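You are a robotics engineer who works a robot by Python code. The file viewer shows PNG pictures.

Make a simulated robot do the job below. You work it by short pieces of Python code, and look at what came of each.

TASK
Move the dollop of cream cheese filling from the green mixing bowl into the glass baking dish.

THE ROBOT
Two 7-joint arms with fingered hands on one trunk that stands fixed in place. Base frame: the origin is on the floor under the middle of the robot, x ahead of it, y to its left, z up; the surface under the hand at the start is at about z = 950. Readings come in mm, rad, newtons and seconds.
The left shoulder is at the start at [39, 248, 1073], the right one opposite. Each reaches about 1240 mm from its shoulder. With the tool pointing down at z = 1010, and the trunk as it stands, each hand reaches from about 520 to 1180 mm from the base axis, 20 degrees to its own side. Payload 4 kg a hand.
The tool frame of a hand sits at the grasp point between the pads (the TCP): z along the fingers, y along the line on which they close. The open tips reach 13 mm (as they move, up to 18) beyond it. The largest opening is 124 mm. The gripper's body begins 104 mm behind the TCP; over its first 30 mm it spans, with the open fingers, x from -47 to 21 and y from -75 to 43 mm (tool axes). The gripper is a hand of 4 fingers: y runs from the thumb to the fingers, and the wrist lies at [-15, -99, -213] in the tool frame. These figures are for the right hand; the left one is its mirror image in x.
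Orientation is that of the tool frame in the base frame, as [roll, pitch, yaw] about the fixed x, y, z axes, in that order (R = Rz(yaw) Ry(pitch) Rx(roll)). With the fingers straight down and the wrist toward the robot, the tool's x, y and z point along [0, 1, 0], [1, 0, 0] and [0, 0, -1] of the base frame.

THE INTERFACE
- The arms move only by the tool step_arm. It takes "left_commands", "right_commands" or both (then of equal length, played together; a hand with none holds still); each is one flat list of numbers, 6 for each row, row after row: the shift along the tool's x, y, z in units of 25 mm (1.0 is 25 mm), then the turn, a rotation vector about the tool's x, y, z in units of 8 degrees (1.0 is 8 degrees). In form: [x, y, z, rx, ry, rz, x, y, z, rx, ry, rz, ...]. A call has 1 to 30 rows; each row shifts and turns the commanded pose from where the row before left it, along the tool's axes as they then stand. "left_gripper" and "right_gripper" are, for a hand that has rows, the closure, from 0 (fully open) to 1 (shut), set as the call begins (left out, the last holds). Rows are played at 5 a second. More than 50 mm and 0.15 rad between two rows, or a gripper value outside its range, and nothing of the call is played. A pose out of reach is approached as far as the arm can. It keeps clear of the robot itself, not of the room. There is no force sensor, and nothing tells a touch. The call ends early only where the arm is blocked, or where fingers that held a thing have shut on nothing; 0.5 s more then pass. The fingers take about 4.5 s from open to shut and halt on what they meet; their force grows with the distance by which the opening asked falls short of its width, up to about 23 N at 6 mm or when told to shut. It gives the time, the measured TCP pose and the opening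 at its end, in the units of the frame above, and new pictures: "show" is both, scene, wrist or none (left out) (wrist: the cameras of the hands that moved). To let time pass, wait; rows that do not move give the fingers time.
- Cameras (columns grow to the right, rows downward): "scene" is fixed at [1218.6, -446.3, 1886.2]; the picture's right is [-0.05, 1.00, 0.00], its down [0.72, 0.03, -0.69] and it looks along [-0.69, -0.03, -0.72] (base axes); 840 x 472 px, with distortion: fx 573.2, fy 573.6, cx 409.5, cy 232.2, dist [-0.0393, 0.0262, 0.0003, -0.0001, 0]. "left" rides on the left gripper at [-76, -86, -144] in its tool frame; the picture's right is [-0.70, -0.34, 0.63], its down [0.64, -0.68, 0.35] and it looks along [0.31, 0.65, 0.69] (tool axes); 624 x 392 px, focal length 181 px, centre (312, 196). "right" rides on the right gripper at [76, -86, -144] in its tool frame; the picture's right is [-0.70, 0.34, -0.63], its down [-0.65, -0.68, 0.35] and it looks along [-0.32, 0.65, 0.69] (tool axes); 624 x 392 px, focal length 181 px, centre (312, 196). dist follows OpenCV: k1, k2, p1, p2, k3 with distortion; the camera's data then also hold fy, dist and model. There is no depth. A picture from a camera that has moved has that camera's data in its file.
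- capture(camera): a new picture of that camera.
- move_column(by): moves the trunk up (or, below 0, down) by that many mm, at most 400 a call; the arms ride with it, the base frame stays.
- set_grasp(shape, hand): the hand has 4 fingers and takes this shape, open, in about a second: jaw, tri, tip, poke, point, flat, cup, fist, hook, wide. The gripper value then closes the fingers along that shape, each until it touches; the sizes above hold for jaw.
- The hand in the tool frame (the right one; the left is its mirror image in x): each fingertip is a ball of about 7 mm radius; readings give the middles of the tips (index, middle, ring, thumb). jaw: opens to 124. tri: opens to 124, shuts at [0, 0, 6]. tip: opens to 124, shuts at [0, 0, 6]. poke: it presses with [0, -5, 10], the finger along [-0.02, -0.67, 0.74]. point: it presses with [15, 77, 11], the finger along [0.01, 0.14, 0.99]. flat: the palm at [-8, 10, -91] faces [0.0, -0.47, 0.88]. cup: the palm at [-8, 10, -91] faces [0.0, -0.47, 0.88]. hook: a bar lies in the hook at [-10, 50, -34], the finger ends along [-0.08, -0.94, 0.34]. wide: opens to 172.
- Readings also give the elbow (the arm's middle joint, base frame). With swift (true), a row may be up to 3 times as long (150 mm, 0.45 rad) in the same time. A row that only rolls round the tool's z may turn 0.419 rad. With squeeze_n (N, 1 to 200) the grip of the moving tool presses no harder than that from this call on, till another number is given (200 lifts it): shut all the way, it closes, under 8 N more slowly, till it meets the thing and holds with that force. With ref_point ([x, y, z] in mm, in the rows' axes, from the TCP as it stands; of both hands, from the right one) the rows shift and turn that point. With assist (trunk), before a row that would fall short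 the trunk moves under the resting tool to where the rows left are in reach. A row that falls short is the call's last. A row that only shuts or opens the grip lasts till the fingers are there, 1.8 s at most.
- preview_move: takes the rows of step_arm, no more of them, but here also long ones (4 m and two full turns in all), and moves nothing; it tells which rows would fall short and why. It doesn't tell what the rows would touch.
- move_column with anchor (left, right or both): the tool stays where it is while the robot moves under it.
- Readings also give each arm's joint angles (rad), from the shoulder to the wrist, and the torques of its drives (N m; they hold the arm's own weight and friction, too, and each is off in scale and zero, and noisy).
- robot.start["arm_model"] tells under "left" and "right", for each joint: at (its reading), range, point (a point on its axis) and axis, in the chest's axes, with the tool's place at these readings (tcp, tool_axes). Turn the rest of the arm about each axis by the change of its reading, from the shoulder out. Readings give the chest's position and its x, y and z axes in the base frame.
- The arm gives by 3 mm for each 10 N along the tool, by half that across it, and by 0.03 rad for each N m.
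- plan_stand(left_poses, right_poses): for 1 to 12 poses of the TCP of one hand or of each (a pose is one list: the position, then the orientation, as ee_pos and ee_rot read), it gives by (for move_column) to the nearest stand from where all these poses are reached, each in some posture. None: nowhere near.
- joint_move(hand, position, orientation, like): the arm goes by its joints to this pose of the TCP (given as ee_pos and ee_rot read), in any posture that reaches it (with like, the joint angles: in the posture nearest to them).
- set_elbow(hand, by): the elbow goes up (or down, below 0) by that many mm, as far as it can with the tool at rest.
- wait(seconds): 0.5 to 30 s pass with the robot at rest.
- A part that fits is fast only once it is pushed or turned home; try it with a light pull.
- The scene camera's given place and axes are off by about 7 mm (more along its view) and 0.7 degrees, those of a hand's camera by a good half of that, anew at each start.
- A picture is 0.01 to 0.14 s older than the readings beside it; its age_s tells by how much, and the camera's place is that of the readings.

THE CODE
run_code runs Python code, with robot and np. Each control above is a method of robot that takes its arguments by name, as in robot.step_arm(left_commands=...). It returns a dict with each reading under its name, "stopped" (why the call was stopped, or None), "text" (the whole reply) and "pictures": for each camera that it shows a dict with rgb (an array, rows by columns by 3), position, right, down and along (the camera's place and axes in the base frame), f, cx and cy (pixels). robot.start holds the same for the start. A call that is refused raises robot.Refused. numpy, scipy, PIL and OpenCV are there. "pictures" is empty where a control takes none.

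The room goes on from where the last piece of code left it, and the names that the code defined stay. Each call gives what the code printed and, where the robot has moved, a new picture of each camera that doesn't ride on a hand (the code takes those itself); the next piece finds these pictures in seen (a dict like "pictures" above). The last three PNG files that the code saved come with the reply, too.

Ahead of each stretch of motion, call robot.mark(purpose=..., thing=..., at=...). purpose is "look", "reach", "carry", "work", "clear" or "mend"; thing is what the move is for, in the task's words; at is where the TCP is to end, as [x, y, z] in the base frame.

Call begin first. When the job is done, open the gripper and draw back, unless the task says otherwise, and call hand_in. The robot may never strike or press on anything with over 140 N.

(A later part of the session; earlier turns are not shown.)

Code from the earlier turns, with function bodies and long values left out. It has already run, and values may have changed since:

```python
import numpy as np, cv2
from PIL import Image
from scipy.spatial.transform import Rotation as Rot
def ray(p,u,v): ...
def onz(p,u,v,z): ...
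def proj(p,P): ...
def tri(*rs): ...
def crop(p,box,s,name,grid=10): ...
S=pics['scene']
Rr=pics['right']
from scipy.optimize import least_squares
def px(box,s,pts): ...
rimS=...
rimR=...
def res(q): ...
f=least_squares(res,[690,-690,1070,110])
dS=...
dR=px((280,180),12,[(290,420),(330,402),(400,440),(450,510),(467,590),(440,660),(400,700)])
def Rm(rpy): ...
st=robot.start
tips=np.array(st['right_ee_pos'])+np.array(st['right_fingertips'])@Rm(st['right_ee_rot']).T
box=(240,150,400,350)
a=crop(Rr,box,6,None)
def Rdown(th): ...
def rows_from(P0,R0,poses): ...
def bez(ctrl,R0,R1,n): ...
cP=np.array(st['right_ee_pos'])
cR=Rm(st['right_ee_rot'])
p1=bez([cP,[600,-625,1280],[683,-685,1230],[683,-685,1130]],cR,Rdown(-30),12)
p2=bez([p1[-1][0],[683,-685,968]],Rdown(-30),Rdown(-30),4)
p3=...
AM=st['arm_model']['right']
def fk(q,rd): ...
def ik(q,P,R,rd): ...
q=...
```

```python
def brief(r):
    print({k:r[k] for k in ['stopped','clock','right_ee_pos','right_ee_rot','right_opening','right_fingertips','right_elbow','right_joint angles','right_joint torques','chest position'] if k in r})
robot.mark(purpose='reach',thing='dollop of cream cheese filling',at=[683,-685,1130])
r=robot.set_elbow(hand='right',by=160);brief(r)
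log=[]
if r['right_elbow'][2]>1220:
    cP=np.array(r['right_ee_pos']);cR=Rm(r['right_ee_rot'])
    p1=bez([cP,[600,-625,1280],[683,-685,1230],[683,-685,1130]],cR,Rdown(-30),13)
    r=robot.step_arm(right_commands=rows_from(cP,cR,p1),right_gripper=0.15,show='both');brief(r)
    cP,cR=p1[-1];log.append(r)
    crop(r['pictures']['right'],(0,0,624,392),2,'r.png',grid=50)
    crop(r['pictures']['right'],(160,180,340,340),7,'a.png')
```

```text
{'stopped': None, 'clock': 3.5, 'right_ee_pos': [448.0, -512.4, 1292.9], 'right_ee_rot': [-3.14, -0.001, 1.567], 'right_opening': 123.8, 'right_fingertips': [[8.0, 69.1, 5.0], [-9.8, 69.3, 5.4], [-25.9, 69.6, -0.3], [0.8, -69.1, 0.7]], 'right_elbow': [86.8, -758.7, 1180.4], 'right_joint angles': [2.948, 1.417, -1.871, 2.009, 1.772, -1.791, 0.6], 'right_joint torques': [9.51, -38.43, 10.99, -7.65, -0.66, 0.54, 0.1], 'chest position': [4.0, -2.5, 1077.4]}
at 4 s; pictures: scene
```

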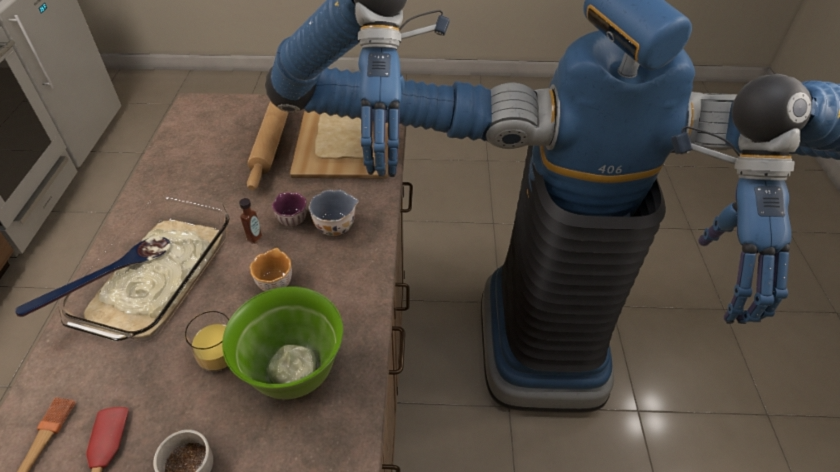

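```python
print(r['text'])
cP=np.array(r['right_ee_pos']);cR=Rm(r['right_ee_rot'])
p1=bez([cP,[600,-625,1280],[683,-685,1230],[683,-685,1130]],cR,Rdown(-30),13)
q=np.array(r['right_joint angles'])
for P,R in p1+p2+p3:
    q=ik(q,P,R,r);print(P,'elbow',fk(q,r)[2][3],np.round(q,2).tolist())
print(robot.preview_move(right_commands=rows_from(cP,cR,p1+p2+p3))['text'])
```

```text
clock: 3.5
left_ee_pos: [677.1, -27.6, 1248.5]
left_ee_rot: [-3.14, -0.002, 1.57]
left_opening: 123.7
left_shape: jaw
left_fingertips: [[-8.9, 68.5, 4.5], [8.1, 68.7, 4.6], [26.0, 69.1, -0.1], [0.4, -69.1, 0.8]]
left_joint angles: [2.265, 0.438, -1.468, 1.71, 1.496, -1.644, 1.265]
left_joint torques: [39.3, -3.52, 16.6, -8.22, -0.88, 0.34, -0.35]
left_elbow: [450.4, 438.4, 1334.1]
right_ee_pos: [448.0, -512.4, 1292.9]
right_ee_rot: [-3.14, -0.001, 1.567]
right_opening: 123.8
right_shape: jaw
right_fingertips: [[8.0, 69.1, 5.0], [-9.8, 69.3, 5.4], [-25.9, 69.6, -0.3], [0.8, -69.1, 0.7]]
right_joint angles: [2.948, 1.417, -1.871, 2.009, 1.772, -1.791, 0.6]
right_joint torques: [9.51, -38.43, 10.99, -7.65, -0.66, 0.54, 0.1]
right_elbow: [86.8, -758.7, 1180.4]
right hand out of reach, approached as far as the arm can: row 1
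trunk travel left (down, up): [-236.0, 242.0]
chest position: [4.0, -2.5, 1077.4]
chest axes: [[0.9896, 0.0005, -0.1441], [0.0, 1.0, 0.0032], [0.1441, -0.0031, 0.9896]]
[ 453.  -516.1 1292.5] elbow [  87.4 -756.3 1174.9] [2.94, 1.42, -1.88, 1.99, 1.75, -1.78, 0.59]
[ 466.8 -526.3 1291.1] elbow [  90.  -755.7 1176.8] [2.92, 1.42, -1.89, 1.97, 1.72, -1.77, 0.58]
[ 487.8 -541.9 1288.4] elbow [  94.4 -754.5 1180. ] [2.9, 1.41, -1.91, 1.93, 1.69, -1.75, 0.58]
[ 514.4 -561.5 1284. ] elbow [ 100.5 -752.8 1184.7] [2.88, 1.39, -1.93, 1.88, 1.64, -1.73, 0.57]
[ 544.7 -583.8 1277.2] elbow [ 108.3 -750.5 1190.4] [2.85, 1.37, -1.96, 1.82, 1.59, -1.69, 0.57]
[ 577.  -607.6 1267. ] elbow [ 117.7 -747.7 1196.5] [2.81, 1.35, -1.98, 1.76, 1.55, -1.65, 0.57]
[ 609.  -631.1 1252.3] elbow [ 128.1 -744.6 1201.7] [2.77, 1.33, -2.01, 1.7, 1.5, -1.6, 0.58]
[ 638.2 -652.4 1232.2] elbow [ 138.1 -742.1 1204.3] [2.73, 1.32, -2.04, 1.65, 1.47, -1.55, 0.6]
[ 661.1 -669.1 1206.6] elbow [ 145.7 -740.9 1202.7] [2.69, 1.31, -2.06, 1.62, 1.43, -1.51, 0.63]
[ 675.3 -679.4 1178.4] elbow [ 149.1 -741.6 1197. ] [2.66, 1.31, -2.09, 1.61, 1.4, -1.47, 0.68]
[ 681.4 -683.8 1153.3] elbow [ 148.9 -743.4 1189.7] [2.64, 1.32, -2.11, 1.63, 1.37, -1.45, 0.72]
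[ 682.9 -684.9 1136.2] elbow [ 147.4 -745.1 1183.9] [2.63, 1.33, -2.12, 1.64, 1.34, -1.44, 0.76]
[ 683. -685. 1130.] elbow [ 146.6 -745.7 1181.7] [2.62, 1.34, -2.12, 1.65, 1.34, -1.44, 0.77]
[ 683.  -685.  1104.7] elbow [ 142.2 -748.8 1171.1] [2.61, 1.36, -2.13, 1.68, 1.32, -1.41, 0.79]
[ 683. -685. 1049.] elbow [ 133.4 -754.1 1150.4] [2.56, 1.4, -2.17, 1.72, 1.27, -1.35, 0.83]
[ 683.  -685.   993.3] elbow [ 126.5 -757.6 1133.3] [2.51, 1.43, -2.2, 1.76, 1.22, -1.28, 0.87]
[ 683. -685.  968.] elbow [ 124.2 -758.7 1126.9] [2.49, 1.44, -2.22, 1.77, 1.2, -1.25, 0.89]
[ 683.  -685.  1015.2] elbow [ 129.  -756.4 1139.5] [2.53, 1.42, -2.19, 1.75, 1.24, -1.31, 0.85]
[ 683.  -685.  1102.8] elbow [ 141.9 -749.  1170.3] [2.6, 1.36, -2.13, 1.68, 1.31, -1.41, 0.79]
[ 683. -685. 1150.] elbow [ 150.3 -742.9 1190.4] [2.64, 1.32, -2.11, 1.63, 1.35, -1.46, 0.76]
[ 668.1 -716.7 1150. ] elbow [ 136.1 -749.1 1176. ] [2.65, 1.36, -2.11, 1.61, 1.35, -1.46, 0.69]
[ 632.7 -792.4 1150. ] elbow [ 108.7 -758.8 1145.8] [2.7, 1.44, -2.09, 1.53, 1.34, -1.48, 0.51]
[ 590.3 -882.6 1150. ] elbow [  88.2 -764.  1121.2] [2.73, 1.51, -2.06, 1.41, 1.33, -1.49, 0.3]
[ 554.9 -958.3 1150. ] elbow [  81.2 -765.2 1113.8] [2.76, 1.53, -2.04, 1.26, 1.34, -1.49, 0.11]
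[ 540. -990. 1150.] elbow [  81.2 -765.1 1115. ] [2.77, 1.52, -2.04, 1.18, 1.35, -1.48, 0.02]
[ 540.  -990.  1108.5] elbow [  68.8 -767.4 1090.8] [2.75, 1.58, -2.06, 1.24, 1.34, -1.44, 0.04]
[ 540.  -990.  1031.5] elbow [  47.3 -768.  1052.5] [2.71, 1.66, -2.1, 1.31, 1.32, -1.35, 0.06]
[ 540. -990.  990.] elbow [  36.7 -767.1 1035.6] [2.69, 1.69, -2.13, 1.33, 1.32, -1.3, 0.07]
every row is in reach
right fingertips at the last pose, as now bent (base frame): [[606.0, -1010.0, 988.0], [599.0, -1026.0, 988.0], [592.0, -1041.0, 993.0], [477.0, -959.0, 991.0]]
at 4 s; pictures: scene
```

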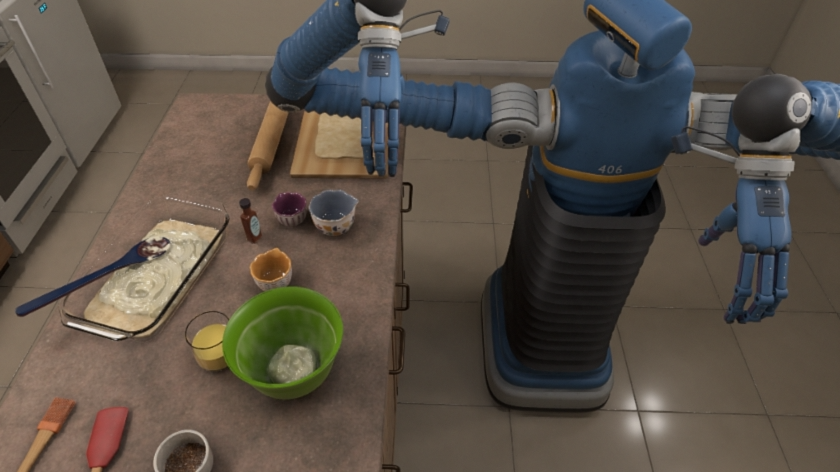

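```python
robot.mark(purpose='reach',thing='dollop of cream cheese filling',at=[683,-685,1130])
r=robot.step_arm(right_commands=rows_from(cP,cR,p1),right_gripper=0.15,show='both');brief(r)
cP,cR=p1[-1];log.append(r)
crop(r['pictures']['right'],(0,0,624,392),2,'r.png',grid=50)
crop(r['pictures']['right'],(160,180,340,340),7,'a.png');
```

```text
{'stopped': None, 'clock': 7.1, 'right_ee_pos': [682.2, -684.9, 1130.6], 'right_ee_rot': [-3.139, 0.001, 1.053], 'right_opening': 104.8, 'right_fingertips': [[8.7, 60.4, 3.7], [-9.0, 59.9, 4.4], [-26.1, 61.3, 0.6], [-0.1, -60.6, 4.1]], 'right_elbow': [156.3, -749.1, 1156.9], 'right_joint angles': [2.4, 1.361, -1.822, 1.663, 1.286, -1.515, 0.756], 'right_joint torques': [19.3, -27.94, 16.15, -2.15, -0.62, 0.36, 0.08], 'chest position': [4.8, -4.5, 1075.3]}
at 7 s; pictures: scene, r.png, a.png
```

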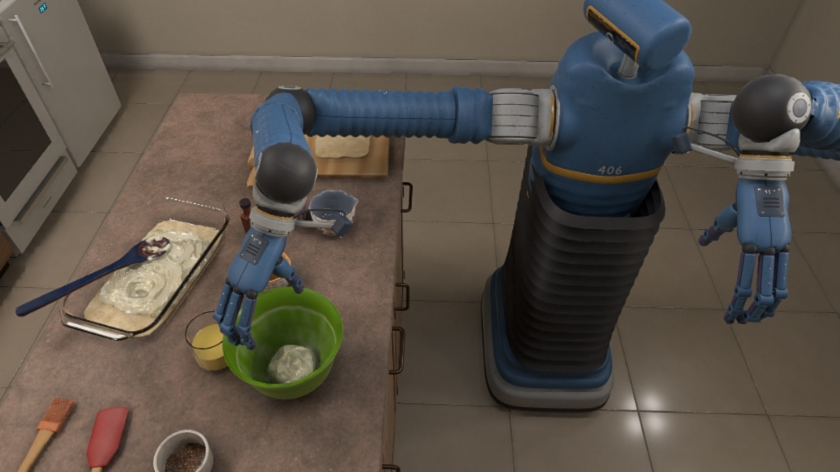

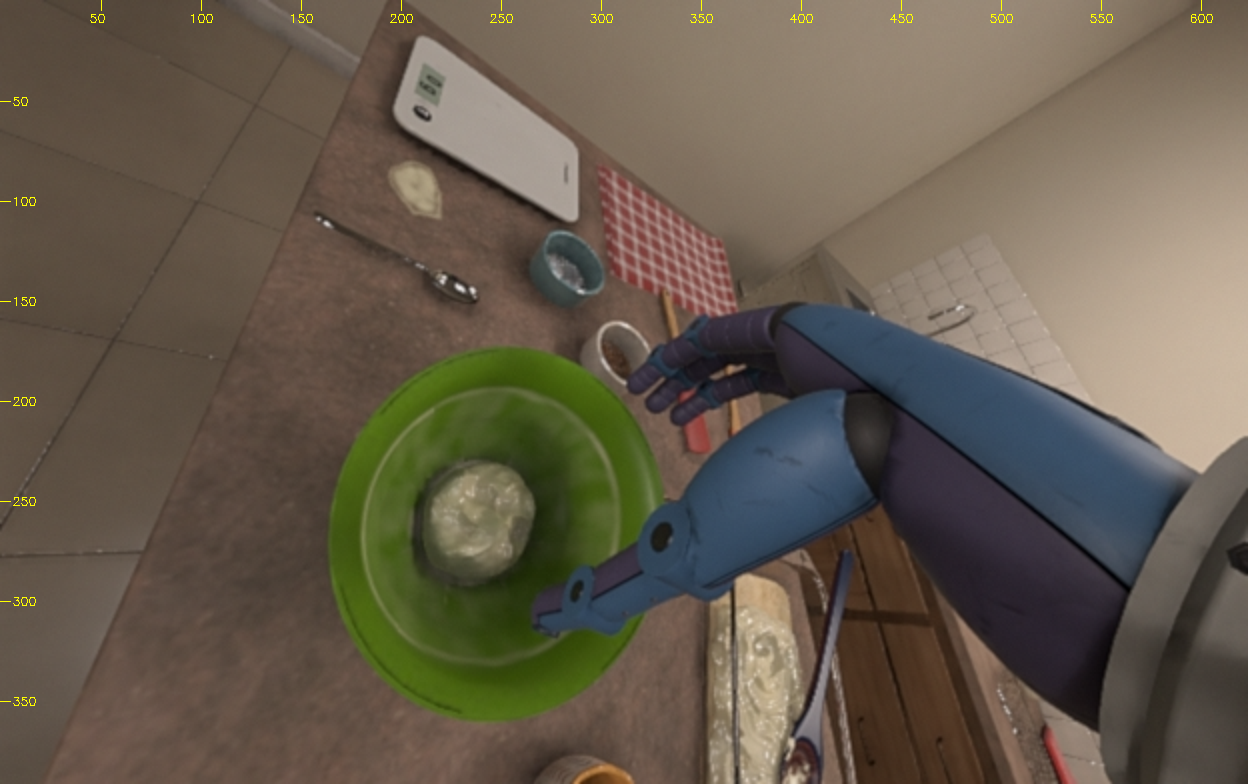

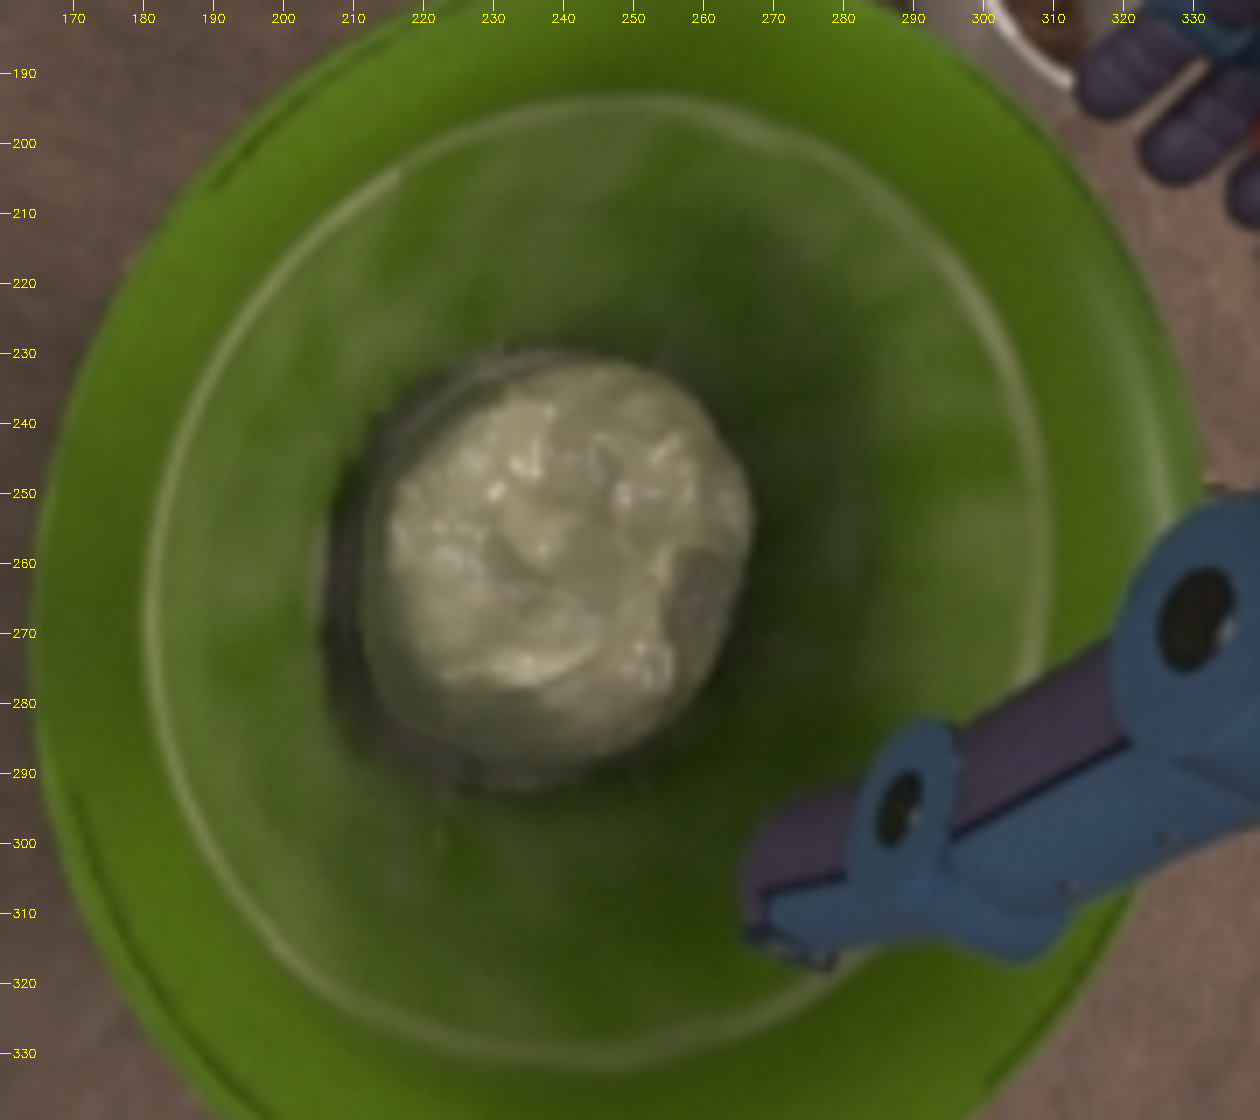

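```python
R2=r['pictures']['right'];S2=r['pictures']['scene']
def greencont(p,box,s=4):
    a=crop(p,box,s,None,grid=0).astype(float)
    g=(a[...,1]-0.5*(a[...,0]+a[...,2]))/(a.sum(2)/3+5)
    m=(g>0.33).astype(np.uint8)
    cs,_=cv2.findContours(m,cv2.RETR_EXTERNAL,cv2.CHAIN_APPROX_NONE)
    c=max(cs,key=cv2.contourArea)[:,0]
    return np.c_[box[0]+(c[:,0]+.5)/s-.5,box[1]+(c[:,1]+.5)/s-.5]
c2=greencont(R2,(150,160,350,380))
rim2=[(u,v) for u,v in c2[::40] if not (u>255 and 245<v<325) and not(u>305 and v<200)]
def res(q,views):
    return [np.hypot(*(onz(p,u,v,q[2])[:2]-q[:2]))-q[3] for p,pts in views for u,v in pts]
for views in ([(R2,rim2),(Rr,rimR)],[(R2,rim2),(S,rimS)],[(R2,rim2),(S,rimS),(Rr,rimR)]):
    f=least_squares(res,[690,-690,1070,110],args=(views,),loss='soft_l1');print(f.x,np.std(f.fun))
d2=px((160,180),7,[(600,362),(680,385),(735,450),(754,520),(740,610),(710,685),(640,740),(540,765),(440,740),(380,680),(362,600),(385,500),(440,435),(520,382)])
for z in (960,970,980):
    P=np.array([onz(R2,u,v,z)[:2] for u,v in d2]);print(z,P.min(0),P.max(0),(P.min(0)+P.max(0))/2)
# ortho views
def ortho(p,c,z,half=110,s=4):
    g=np.arange(-half*s,half*s)/s
    X,Y=np.meshgrid(c[0]+g,c[1]-g)
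    uv=proj(p,np.c_[X.ravel(),Y.ravel(),np.full(X.size,z)]).astype(np.float32)
    a=cv2.remap(p['rgb'],uv[:,0].reshape(X.shape),uv[:,1].reshape(X.shape),cv2.INTER_CUBIC)
    a=np.clip(a*1.4,0,255).astype(np.uint8)
    for k in range(-half//20*20+20,half,20):
        cv2.putText(a,str(int(c[0]+k)),((k+half)*s-12,20),0,.4,(255,255,0),1);cv2.putText(a,str(int(c[1]-k)),(2,(k+half)*s+4),0,.4,(255,255,0),1)
        for j in range(-half//20*20+20,half,20): cv2.circle(a,((k+half)*s,(j+half)*s),1,(255,0,0),-1)
    return a
Image.fromarray(np.vstack([np.hstack([ortho(p,(683,-685),z,70,4) for p in (S,Rr,R2)]) for z in (975,990)])).save('a.png')
crop(S2,(200,200,360,360),7,'l.png');
```

```text
[ 676.6 -681.2 1075.6   99.4] 2.1424743893282465
[ 677.8 -685.7 1067.5  103.2] 1.7124395866311763
[ 678.1 -684.9 1069.9  102.3] 2.6269107021622378
960 [ 633.5 -732.3] [ 723.4 -643. ] [ 678.5 -687.7]
970 [ 633.9 -727.3] [ 721.  -640.9] [ 677.4 -684.1]
980 [ 634.2 -722.4] [ 718.5 -638.8] [ 676.4 -680.6]
at 7 s; pictures: a.png, l.png
```

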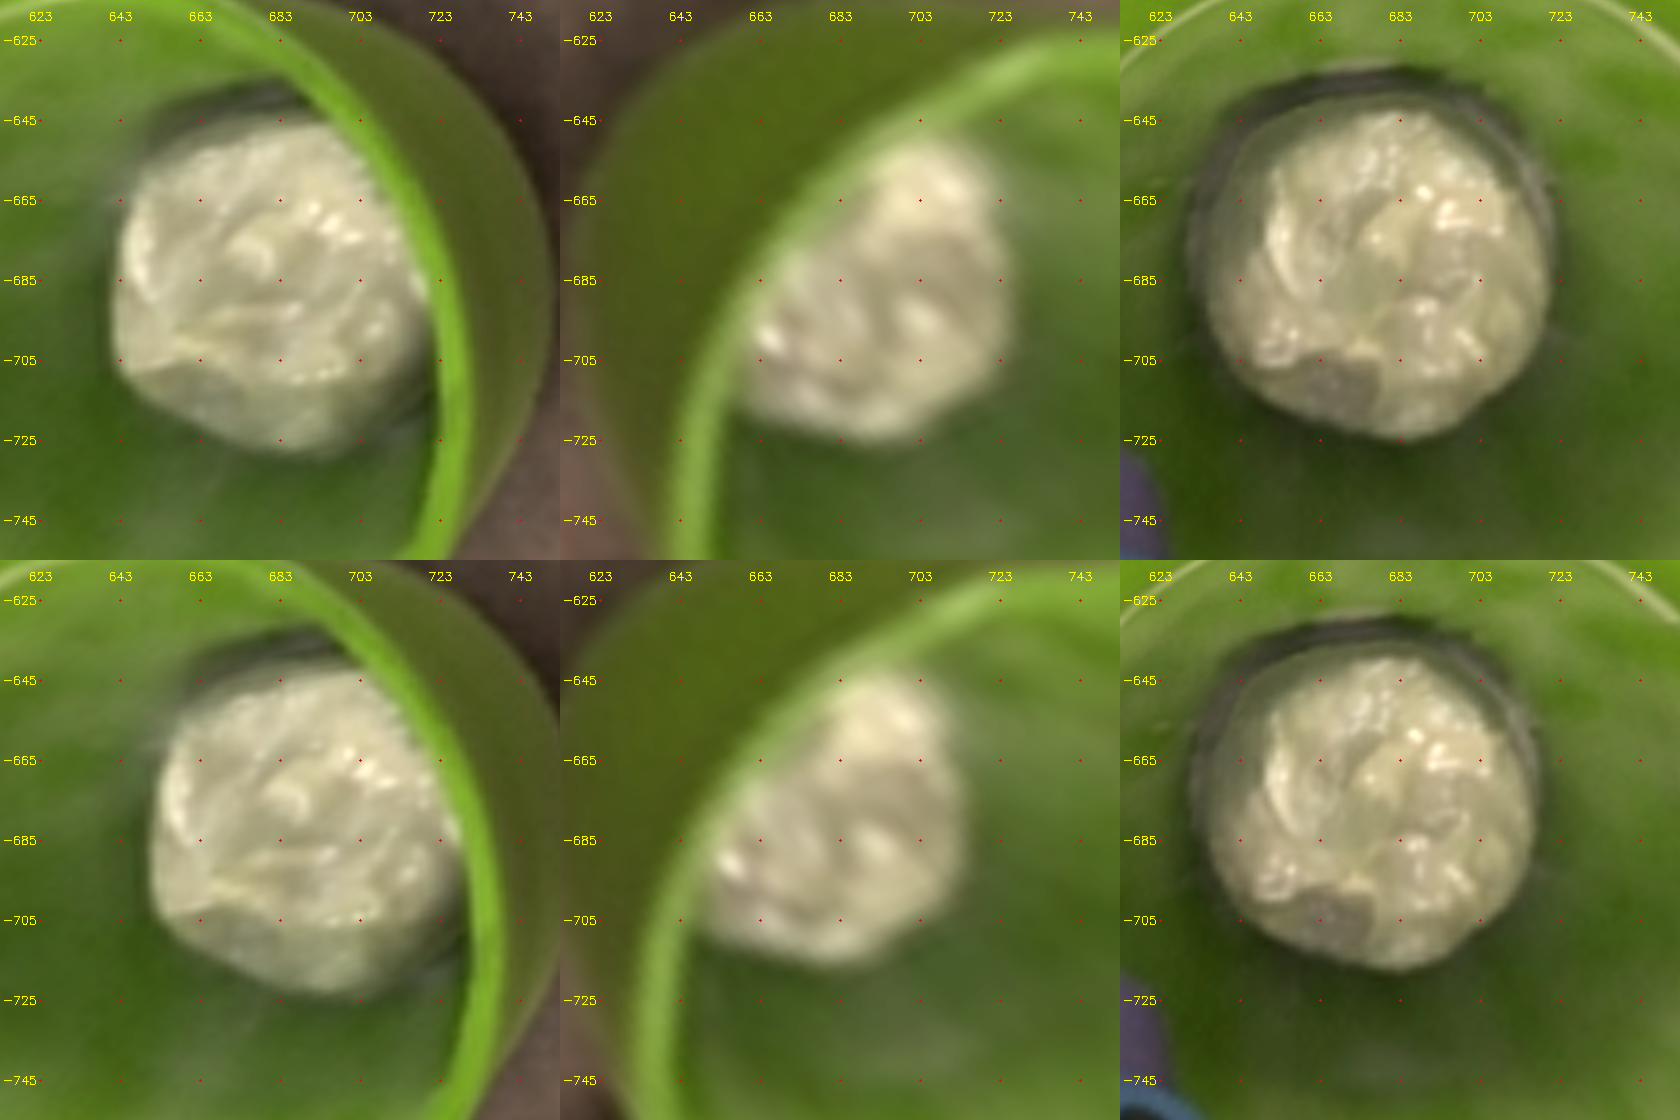

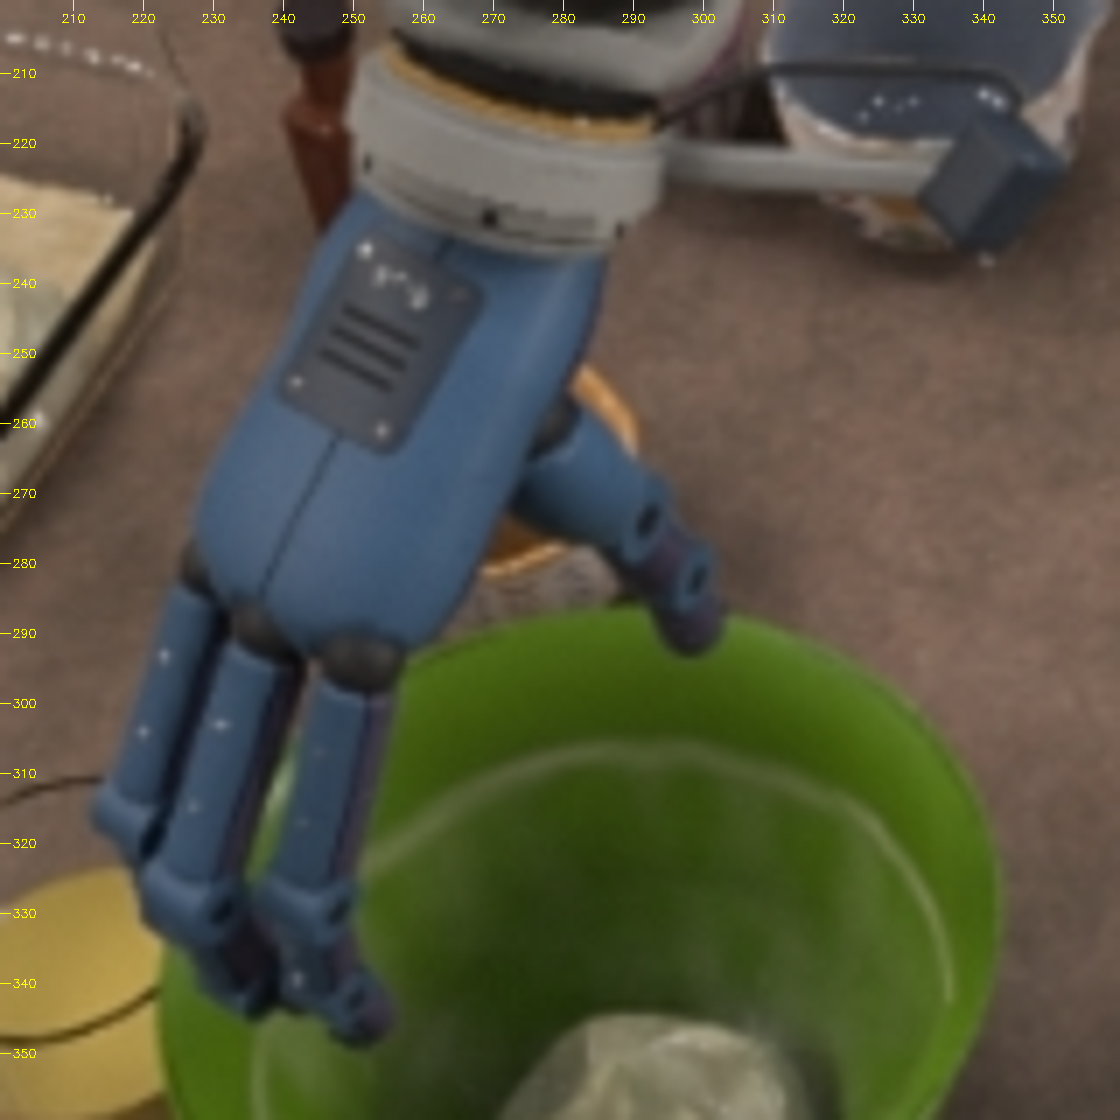

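```python
def adjS(p,x):
    R=Rot.from_rotvec(np.radians(x[3:6])).as_matrix();q=dict(p)
    q['position']=p['position']+x[:3]
    for k in('right','down','along'):q[k]=R@p[k]
    return q
def adjH(p,x):
    A=np.array([p['right'],p['down'],p['along']]).T;q=dict(p)
    q['position']=p['position']+A@x[:3];B=A@Rot.from_rotvec(np.radians(x[3:6])).as_matrix()
    q['right'],q['down'],q['along']=B.T
    return q
def tipsof(rd): return np.array(rd['right_ee_pos'])+np.array(rd['right_fingertips'])@Rm(rd['right_ee_rot']).T
t1=tipsof(st);t2=tipsof(r)
print(proj(S,t1),proj(S2,t2),proj(Rr,t1),proj(R2,t2))
obsS=[(t1[0],(391.2,172.5)),(t1[1],(380.5,172.5)),(t1[2],(370,170.3)),(t2[0],(251,344.5)),(t2[3],(298,288.5))]
obsH=[(Rr,t1[0],(319.5,186.8)),(Rr,t1[1],(329.3,195.7)),(Rr,t1[2],(341,202.2))]
cS=greencont(S,(210,275,355,405));cR1=greencont(Rr,(280,180,370,270))
def resB(x):
    s=adjS(S,x[:6]);h1=adjH(Rr,x[6:12]);h2=adjH(R2,x[6:12]);q=x[12:16]
    o=list(x[:3]/5)+list(x[3:6]/.45)+list(x[6:9]/2.5)+list(x[9:12]/.25)
    o+=list(np.array(res(q,[(s,rimS)]))/1.5)+list(np.array(res(q,[(h1,rimR)]))/2.5)+list(np.array(res(q,[(h2,rim2)]))/1.5)
    for P,uv in obsS:o+=list((proj(s,P)[0]-uv)/1.2)
    for p,P,uv in obsH:o+=list((proj(adjH(p,x[6:12]),P)[0]-uv)/2.0)
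    return np.array(o)
fB=least_squares(resB,np.r_[np.zeros(12),678,-685,1070,102]);X=fB.x;print(np.round(X,2).tolist(),np.std(fB.fun))
s=adjS(S,X[:6]);h1=adjH(Rr,X[6:12]);h2=adjH(R2,X[6:12]);bc=X[12:14]
silS=px((180,270),8,[(590,935),(660,990),(740,1025),(830,1038),(930,1022),(1030,982),(1120,915),(1190,820),(1230,720)])
silR=px((280,180),12,[(235,300),(185,360),(152,440),(143,520),(155,610),(195,700),(260,775),(340,815),(410,832)])
for z in range(945,1040,5):
    print(z,[round(min(np.linalg.norm(onz(p,u,v,z)[:2]-bc) for u,v in pts),1) for p,pts in((s,silS),(h1,silR))])
for z in (960,965,970,980):
    P=np.array([onz(h2,u,v,z)[:2] for u,v in d2]);print(z,P.min(0),P.max(0),(P.min(0)+P.max(0))/2)
Image.fromarray(np.vstack([np.hstack([ortho(p,(680,-685),z,70,4) for p in (s,h1,h2)]) for z in (965,980)])).save('a.png')
```

```text
[[393.8 175.4]
 [382.7 175.3]
 [372.6 172.4]
 [395.2 122.5]] [[256.6 343.9]
 [248.5 338.7]
 [239.4 333. ]
 [302.2 289.7]] [[316.5 189. ]
 [325.9 198.2]
 [337.4 204.5]
 [267.5 313.9]] [[313.6 191.5]
 [323.  201.2]
 [334.5 208. ]
 [270.7 300.2]]
[-6.56, 0.43, -8.37, 0.17, -0.06, -0.15, -2.2, 0.07, 2.64, -0.29, -0.47, 0.13, 677.2, -680.66, 1066.82, 100.88] 0.8652564958425663
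945 [np.float64(54.4), np.float64(49.5)]
950 [np.float64(57.1), np.float64(53.1)]
955 [np.float64(59.9), np.float64(56.6)]
960 [np.float64(62.6), np.float64(60.2)]
965 [np.float64(65.4), np.float64(63.7)]
970 [np.float64(68.2), np.float64(67.1)]
975 [np.float64(70.9), np.float64(70.5)]
980 [np.float64(73.3), np.float64(72.0)]
985 [np.float64(75.1), np.float64(73.7)]
990 [np.float64(76.9), np.float64(75.5)]
995 [np.float64(78.8), np.float64(76.5)]
1000 [np.float64(79.9), np.float64(77.6)]
1005 [np.float64(81.0), np.float64(79.0)]
1010 [np.float64(82.3), np.float64(80.5)]
1015 [np.float64(83.7), np.float64(82.3)]
1020 [np.float64(85.2), np.float64(84.2)]
1025 [np.float64(86.7), np.float64(86.3)]
1030 [np.float64(88.4), np.float64(88.6)]
1035 [np.float64(90.1), np.float64(91.0)]
960 [ 633.2 -727.2] [ 721.9 -639.4] [ 677.5 -683.3]
965 [ 633.4 -724.8] [ 720.7 -638.4] [ 677.  -681.6]
970 [ 633.6 -722.3] [ 719.4 -637.4] [ 676.5 -679.9]
980 [ 634.  -717.5] [ 717.  -635.4] [ 675.5 -676.4]
at 7 s; pictures: a.png
```

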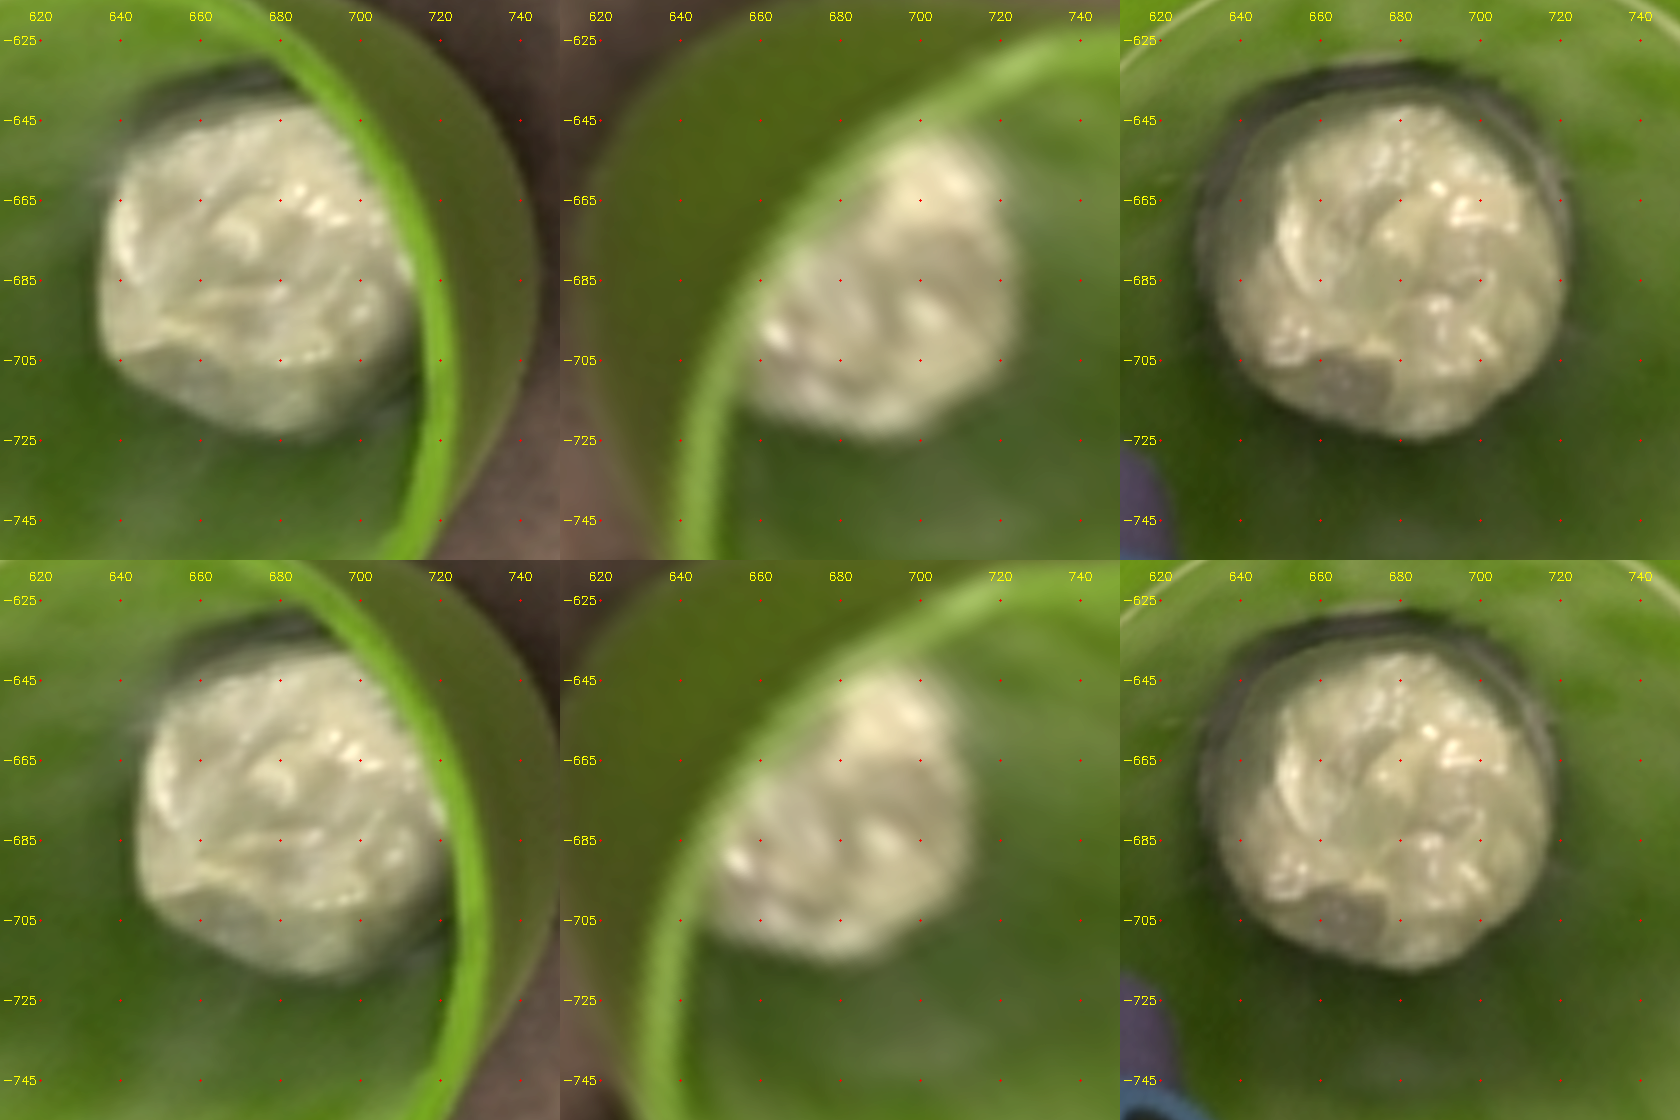

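```python
s2=adjS(S2,X[:6])
Pm=np.array(r['right_ee_pos']);Rmm=Rm(r['right_ee_rot'])
def tool(P): return Rmm.T@(P-Pm)
box=(300,140,420,230)
a=crop(R2,box,11,None);a=np.clip(a*1.5,0,255).astype(np.uint8)
for n,uv in dict(iP=(247.3,328.8),mP=(231.5,329.5),rP=(221.3,318.8),iD=(250.2,342)).items():
    o,d=ray(s2,*uv)
    for z in range(-60,1,10):
        P=onz(s2,*uv,Pm[2]-z);u,v=proj(h2,P)[0]
        cv2.circle(a,(int((u-box[0]+.5)*11),int((v-box[1]+.5)*11)),3,(255,0,0),-1);cv2.putText(a,n+str(z),(int((u-box[0]+.5)*11)+4,int((v-box[1]+.5)*11)),0,.4,(255,255,0),1)
        print(n,tool(P),end='; ')
    print()
Image.fromarray(a).save('a.png')
print('thumb',tool(tri(ray(s2,299,282),ray(h2,288,295))[0]),tool(tri(ray(s2,292,273.5),ray(h2,330.3,268))[0]))
```

```text
iP [ 24.6  68.8 -60.2]; iP [ 18.2  64.9 -50.2]; iP [ 11.7  60.9 -40.2]; iP [  5.2  57.  -30.2]; iP [ -1.2  53.  -20.1]; iP [ -7.7  49.1 -10.1]; iP [-14.2  45.1  -0.1]; 
mP [  6.3  82.  -60.2]; mP [ -0.4  78.2 -50.2]; mP [ -7.2  74.5 -40.2]; mP [-13.9  70.7 -30.2]; mP [-20.6  66.9 -20.2]; mP [-27.4  63.2 -10.1]; mP [-34.1  59.4  -0.1]; 
rP [-19.6  76.4 -60.2]; rP [-26.7  72.6 -50.2]; rP [-33.8  68.7 -40.1]; rP [-40.9  64.9 -30.1]; rP [-48.   61.  -20.1]; rP [-55.1  57.2 -10.1]; rP [-62.2  53.4  -0.1]; 
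iD [ 43.6  83.1 -60.3]; iD [ 37.4  79.4 -50.2]; iD [ 31.2  75.6 -40.2]; iD [ 25.   71.9 -30.2]; iD [ 18.8  68.1 -20.2]; iD [ 12.6  64.4 -10.2]; iD [ 6.4 60.7 -0.2]; 
thumb [  7.3 -58.3 -22.8] [ 12.1 -44.1 -62.4]
at 7 s; pictures: a.png
```

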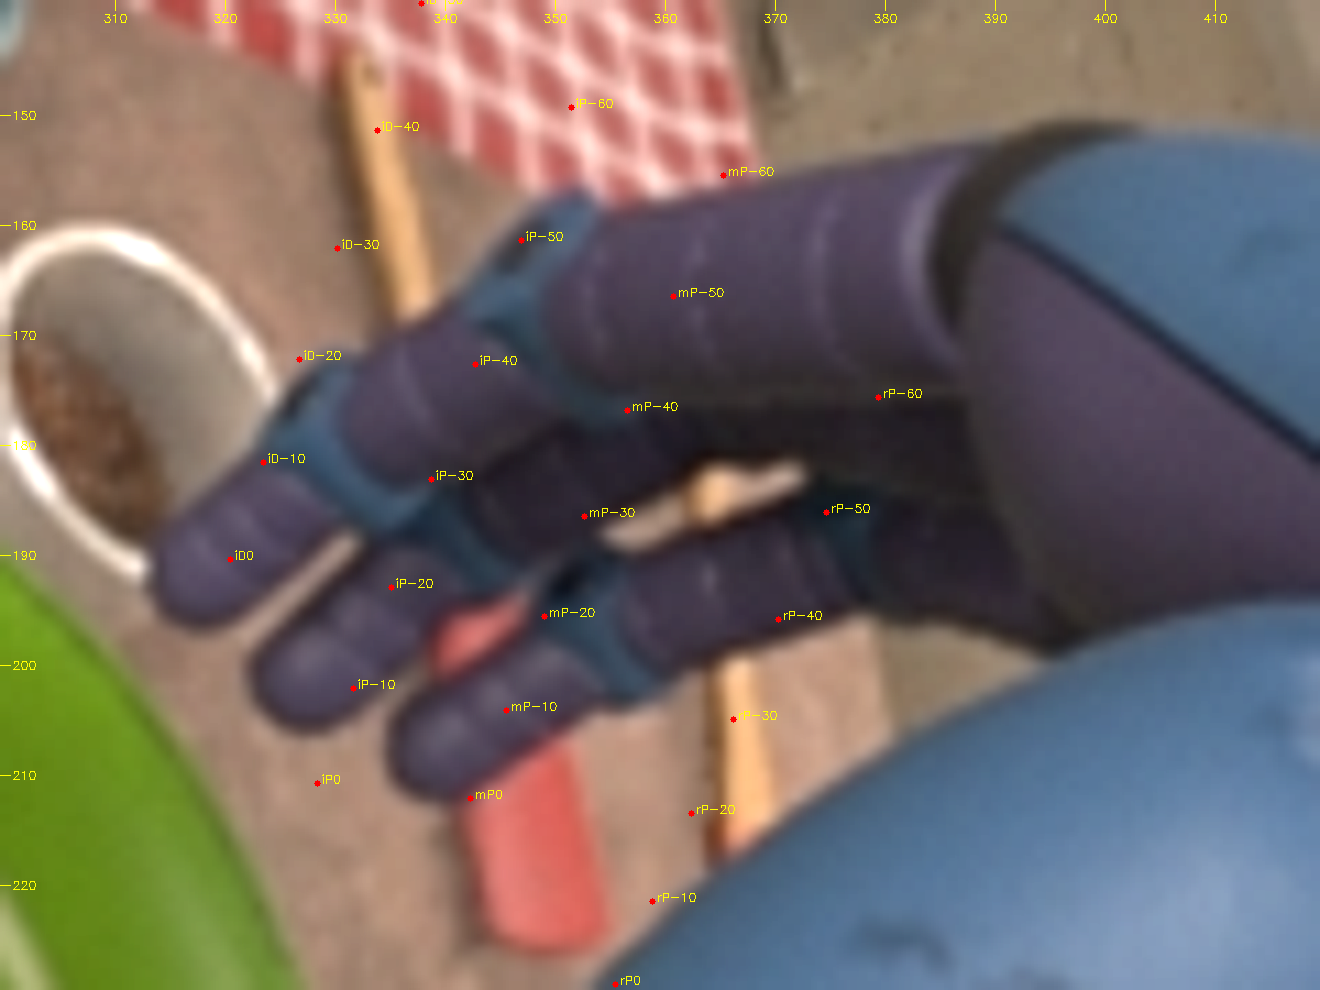

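```python
Rg=Rdown(-30)@Rot.from_euler('y',-7,degrees=True).as_matrix()
robot.mark(purpose='reach',thing='dollop of cream cheese filling',at=[679,-678,969])
pp=bez([cP,[679,-678,1080],[679,-678,1003]],cR,Rg,8)
r=robot.step_arm(right_commands=rows_from(cP,cR,pp),right_gripper=0.245,show='both');brief(r)
cP,cR=pp[-1];log.append(r)
R3=r['pictures']['right'];h3=adjH(R3,X[6:12])
def overlay(p,box,sc,curves,name,gain=1.5):
    a=crop(p,box,sc,None,grid=20);a=np.clip(a*gain,0,255).astype(np.uint8)
    for C in curves:
        for u,v in proj(p,C): cv2.circle(a,(int((u-box[0]+.5)*sc),int((v-box[1]+.5)*sc)),2,(255,0,0),-1)
    Image.fromarray(a).save(name)
def circ(c,z,rad,n=48):
    t=np.linspace(0,2*np.pi,n,endpoint=False);return np.c_[c[0]+rad*np.cos(t),c[1]+rad*np.sin(t),np.full(n,z)]
overlay(h3,(190,160,390,350),6,[circ((677,-681),965,43),tipsof(r)],'a.png')
overlay(h3,(0,0,624,392),2,[circ(bc,X[14],X[15])],'r.png')
```

```text
{'stopped': None, 'clock': 9.1, 'right_ee_pos': [678.1, -675.7, 1004.5], 'right_ee_rot': [3.141, 0.118, 1.049], 'right_opening': 94.5, 'right_fingertips': [[8.3, 54.5, 5.5], [-9.8, 53.4, 4.6], [-25.4, 54.7, 0.1], [-0.1, -55.3, 3.8]], 'right_elbow': [143.5, -756.0, 1125.9], 'right_joint angles': [2.283, 1.414, -1.911, 1.799, 1.138, -1.431, 0.848], 'right_joint torques': [18.58, -23.58, 17.36, -1.87, -0.86, 0.36, 0.11], 'chest position': [3.9, -3.7, 1076.7]}
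at 9 s; pictures: scene, a.png, r.png
```

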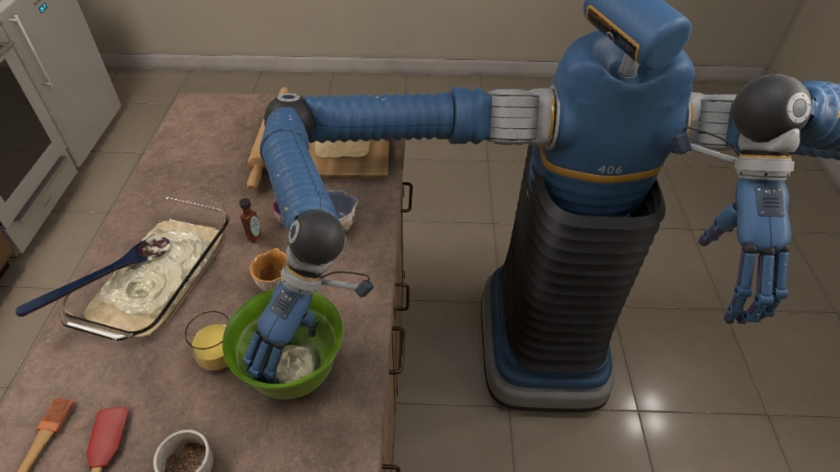

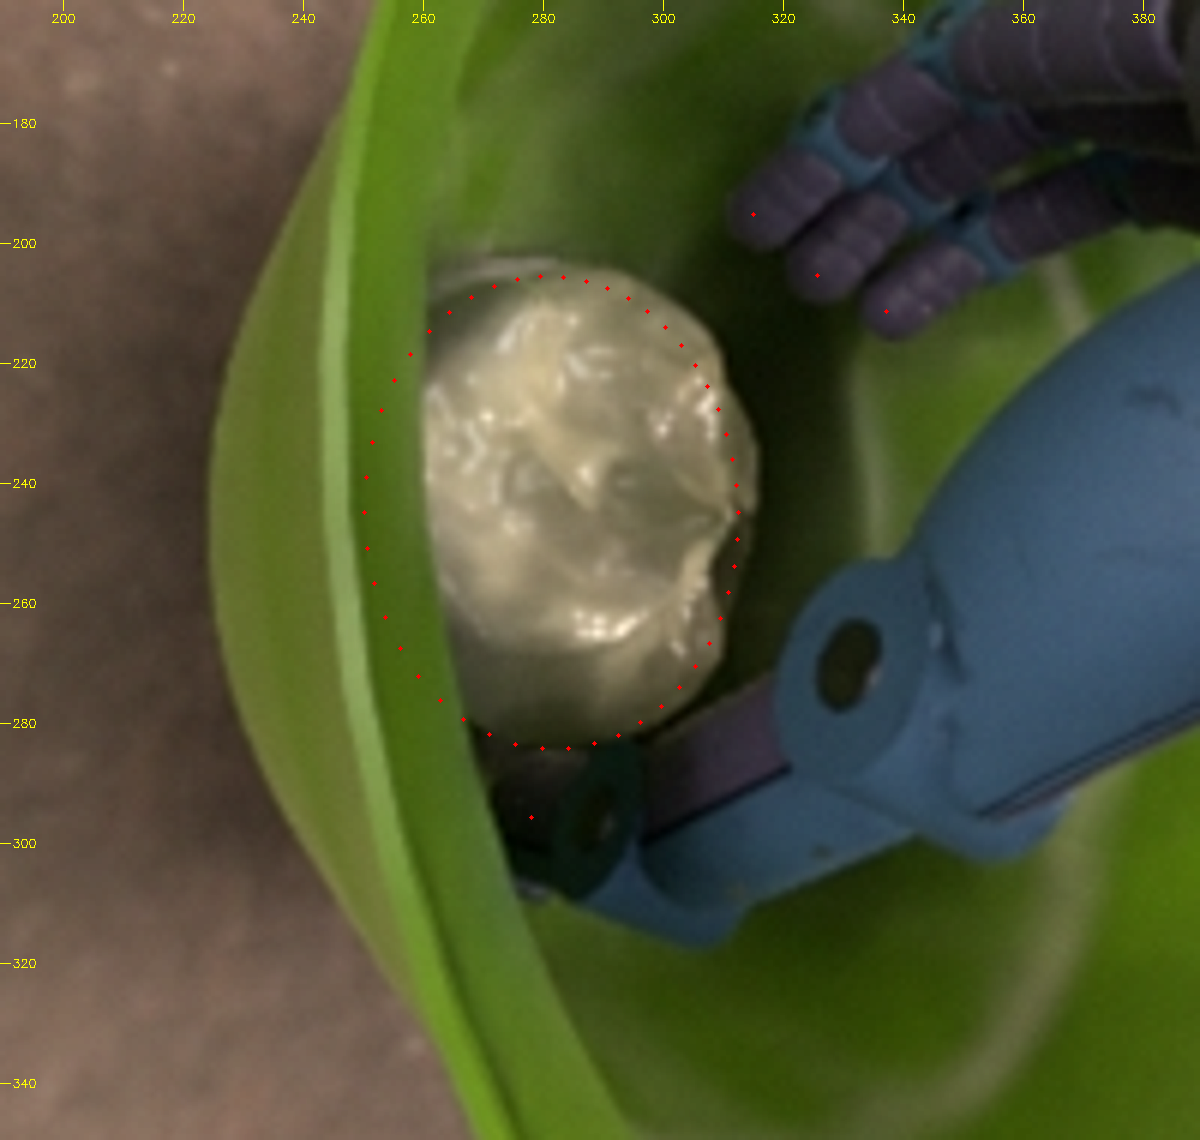

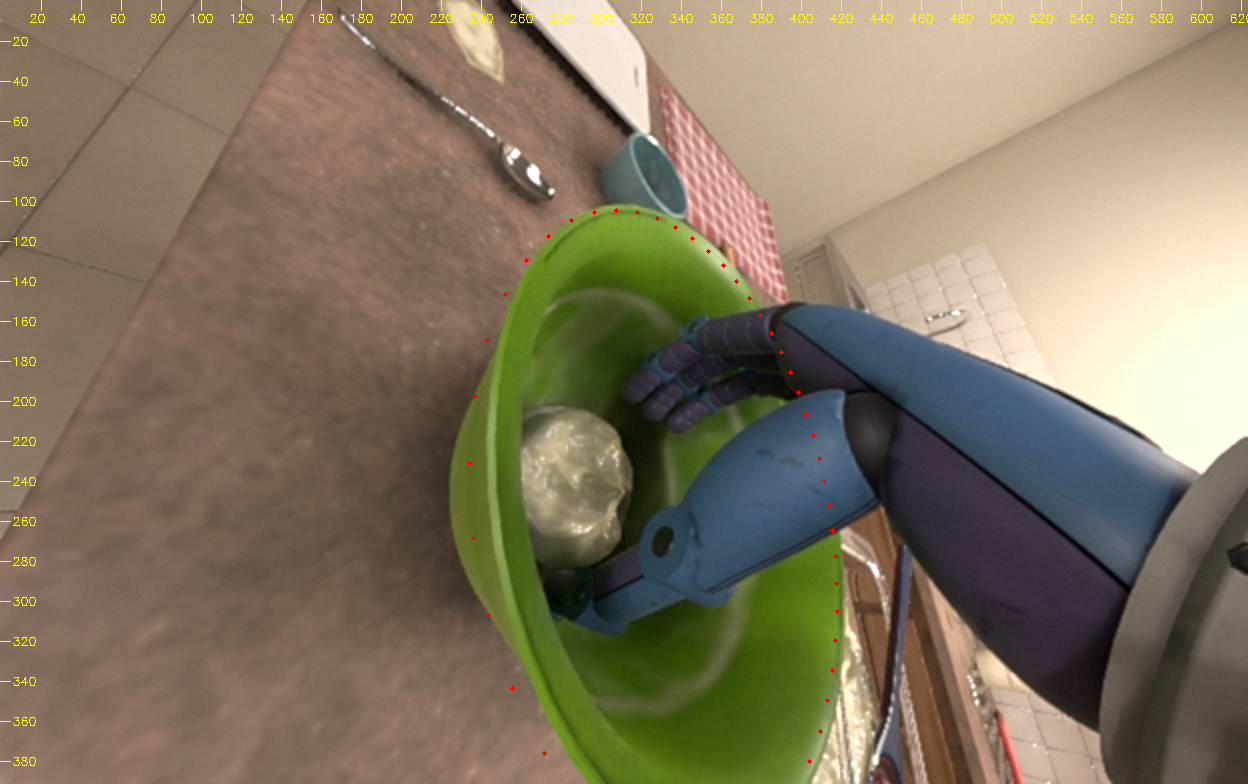

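```python
rim3=px((0,0),2,[(625,205),(585,212),(550,235),(520,280),(500,345),(488,420),(487,480),(497,560),(520,650),(550,720),(585,780),(670,215),(710,242),(745,283),(843,560),(843,640),(832,710),(812,775)])
def resB2(x):
    return np.r_[resB(x),np.array(res(x[12:16],[(adjH(R3,x[6:12]),rim3)]))/1.5]
fB=least_squares(resB2,X,loss='soft_l1');X2=fB.x;print(np.round(X2,2).tolist(),np.std(fB.fun),fB.fun[-18:])
s=adjS(S,X2[:6]);h2=adjH(R2,X2[6:12]);h3=adjH(R3,X2[6:12])
for z in (960,965,970):
    P=np.array([onz(h2,u,v,z)[:2] for u,v in d2]);print(z,P.min(0),P.max(0),(P.min(0)+P.max(0))/2)
sil3=px((190,160),6,[(330,130),(280,230),(235,340),(213,450),(210,550),(222,660),(260,780),(320,900),(400,1050)])
print([(z,round(min(np.linalg.norm(onz(h3,u,v,z)[:2]-X2[12:14]) for u,v in sil3),1)) for z in range(950,1010,5)])
Image.fromarray(np.vstack([np.hstack([ortho(p,(680,-685),z,70,4) for p in (s,h2,h3)]) for z in (968,985)])).save('a.png')
print(tipsof(r))
```

```text
[-11.16, 0.41, -13.67, 0.08, -0.04, -0.13, -3.92, 0.84, 2.72, -0.05, -0.09, 0.2, 677.52, -679.9, 1069.84, 99.83] 0.9201740420945659 [ 0.1  0.2  0.4  0.1 -0.3 -0.2 -0.2 -0.3 -0.3 -0.5 -0.3  0.8  1.3  0.4
  1.2 -0.4 -1.4 -0.8]
960 [ 634.3 -727.7] [ 722.8 -639.9] [ 678.5 -683.8]
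965 [ 634.5 -725.3] [ 721.6 -638.9] [ 678.  -682.1]
970 [ 634.6 -722.8] [ 720.3 -637.8] [ 677.5 -680.3]
[(950, np.float64(60.7)), (955, np.float64(62.6)), (960, np.float64(64.5)), (965, np.float64(66.4)), (970, np.float64(68.3)), (975, np.float64(70.2)), (980, np.float64(72.1)), (985, np.float64(73.9)), (990, np.float64(75.8)), (995, np.float64(77.7)), (1000, np.float64(79.3)), (1005, np.float64(80.6))]
[[ 729.1 -696.3  998.1]
 [ 719.3 -711.2 1001.1]
 [ 712.9 -724.8 1007.4]
 [ 629.9 -648.6 1000.7]]
at 9 s; pictures: a.png
```

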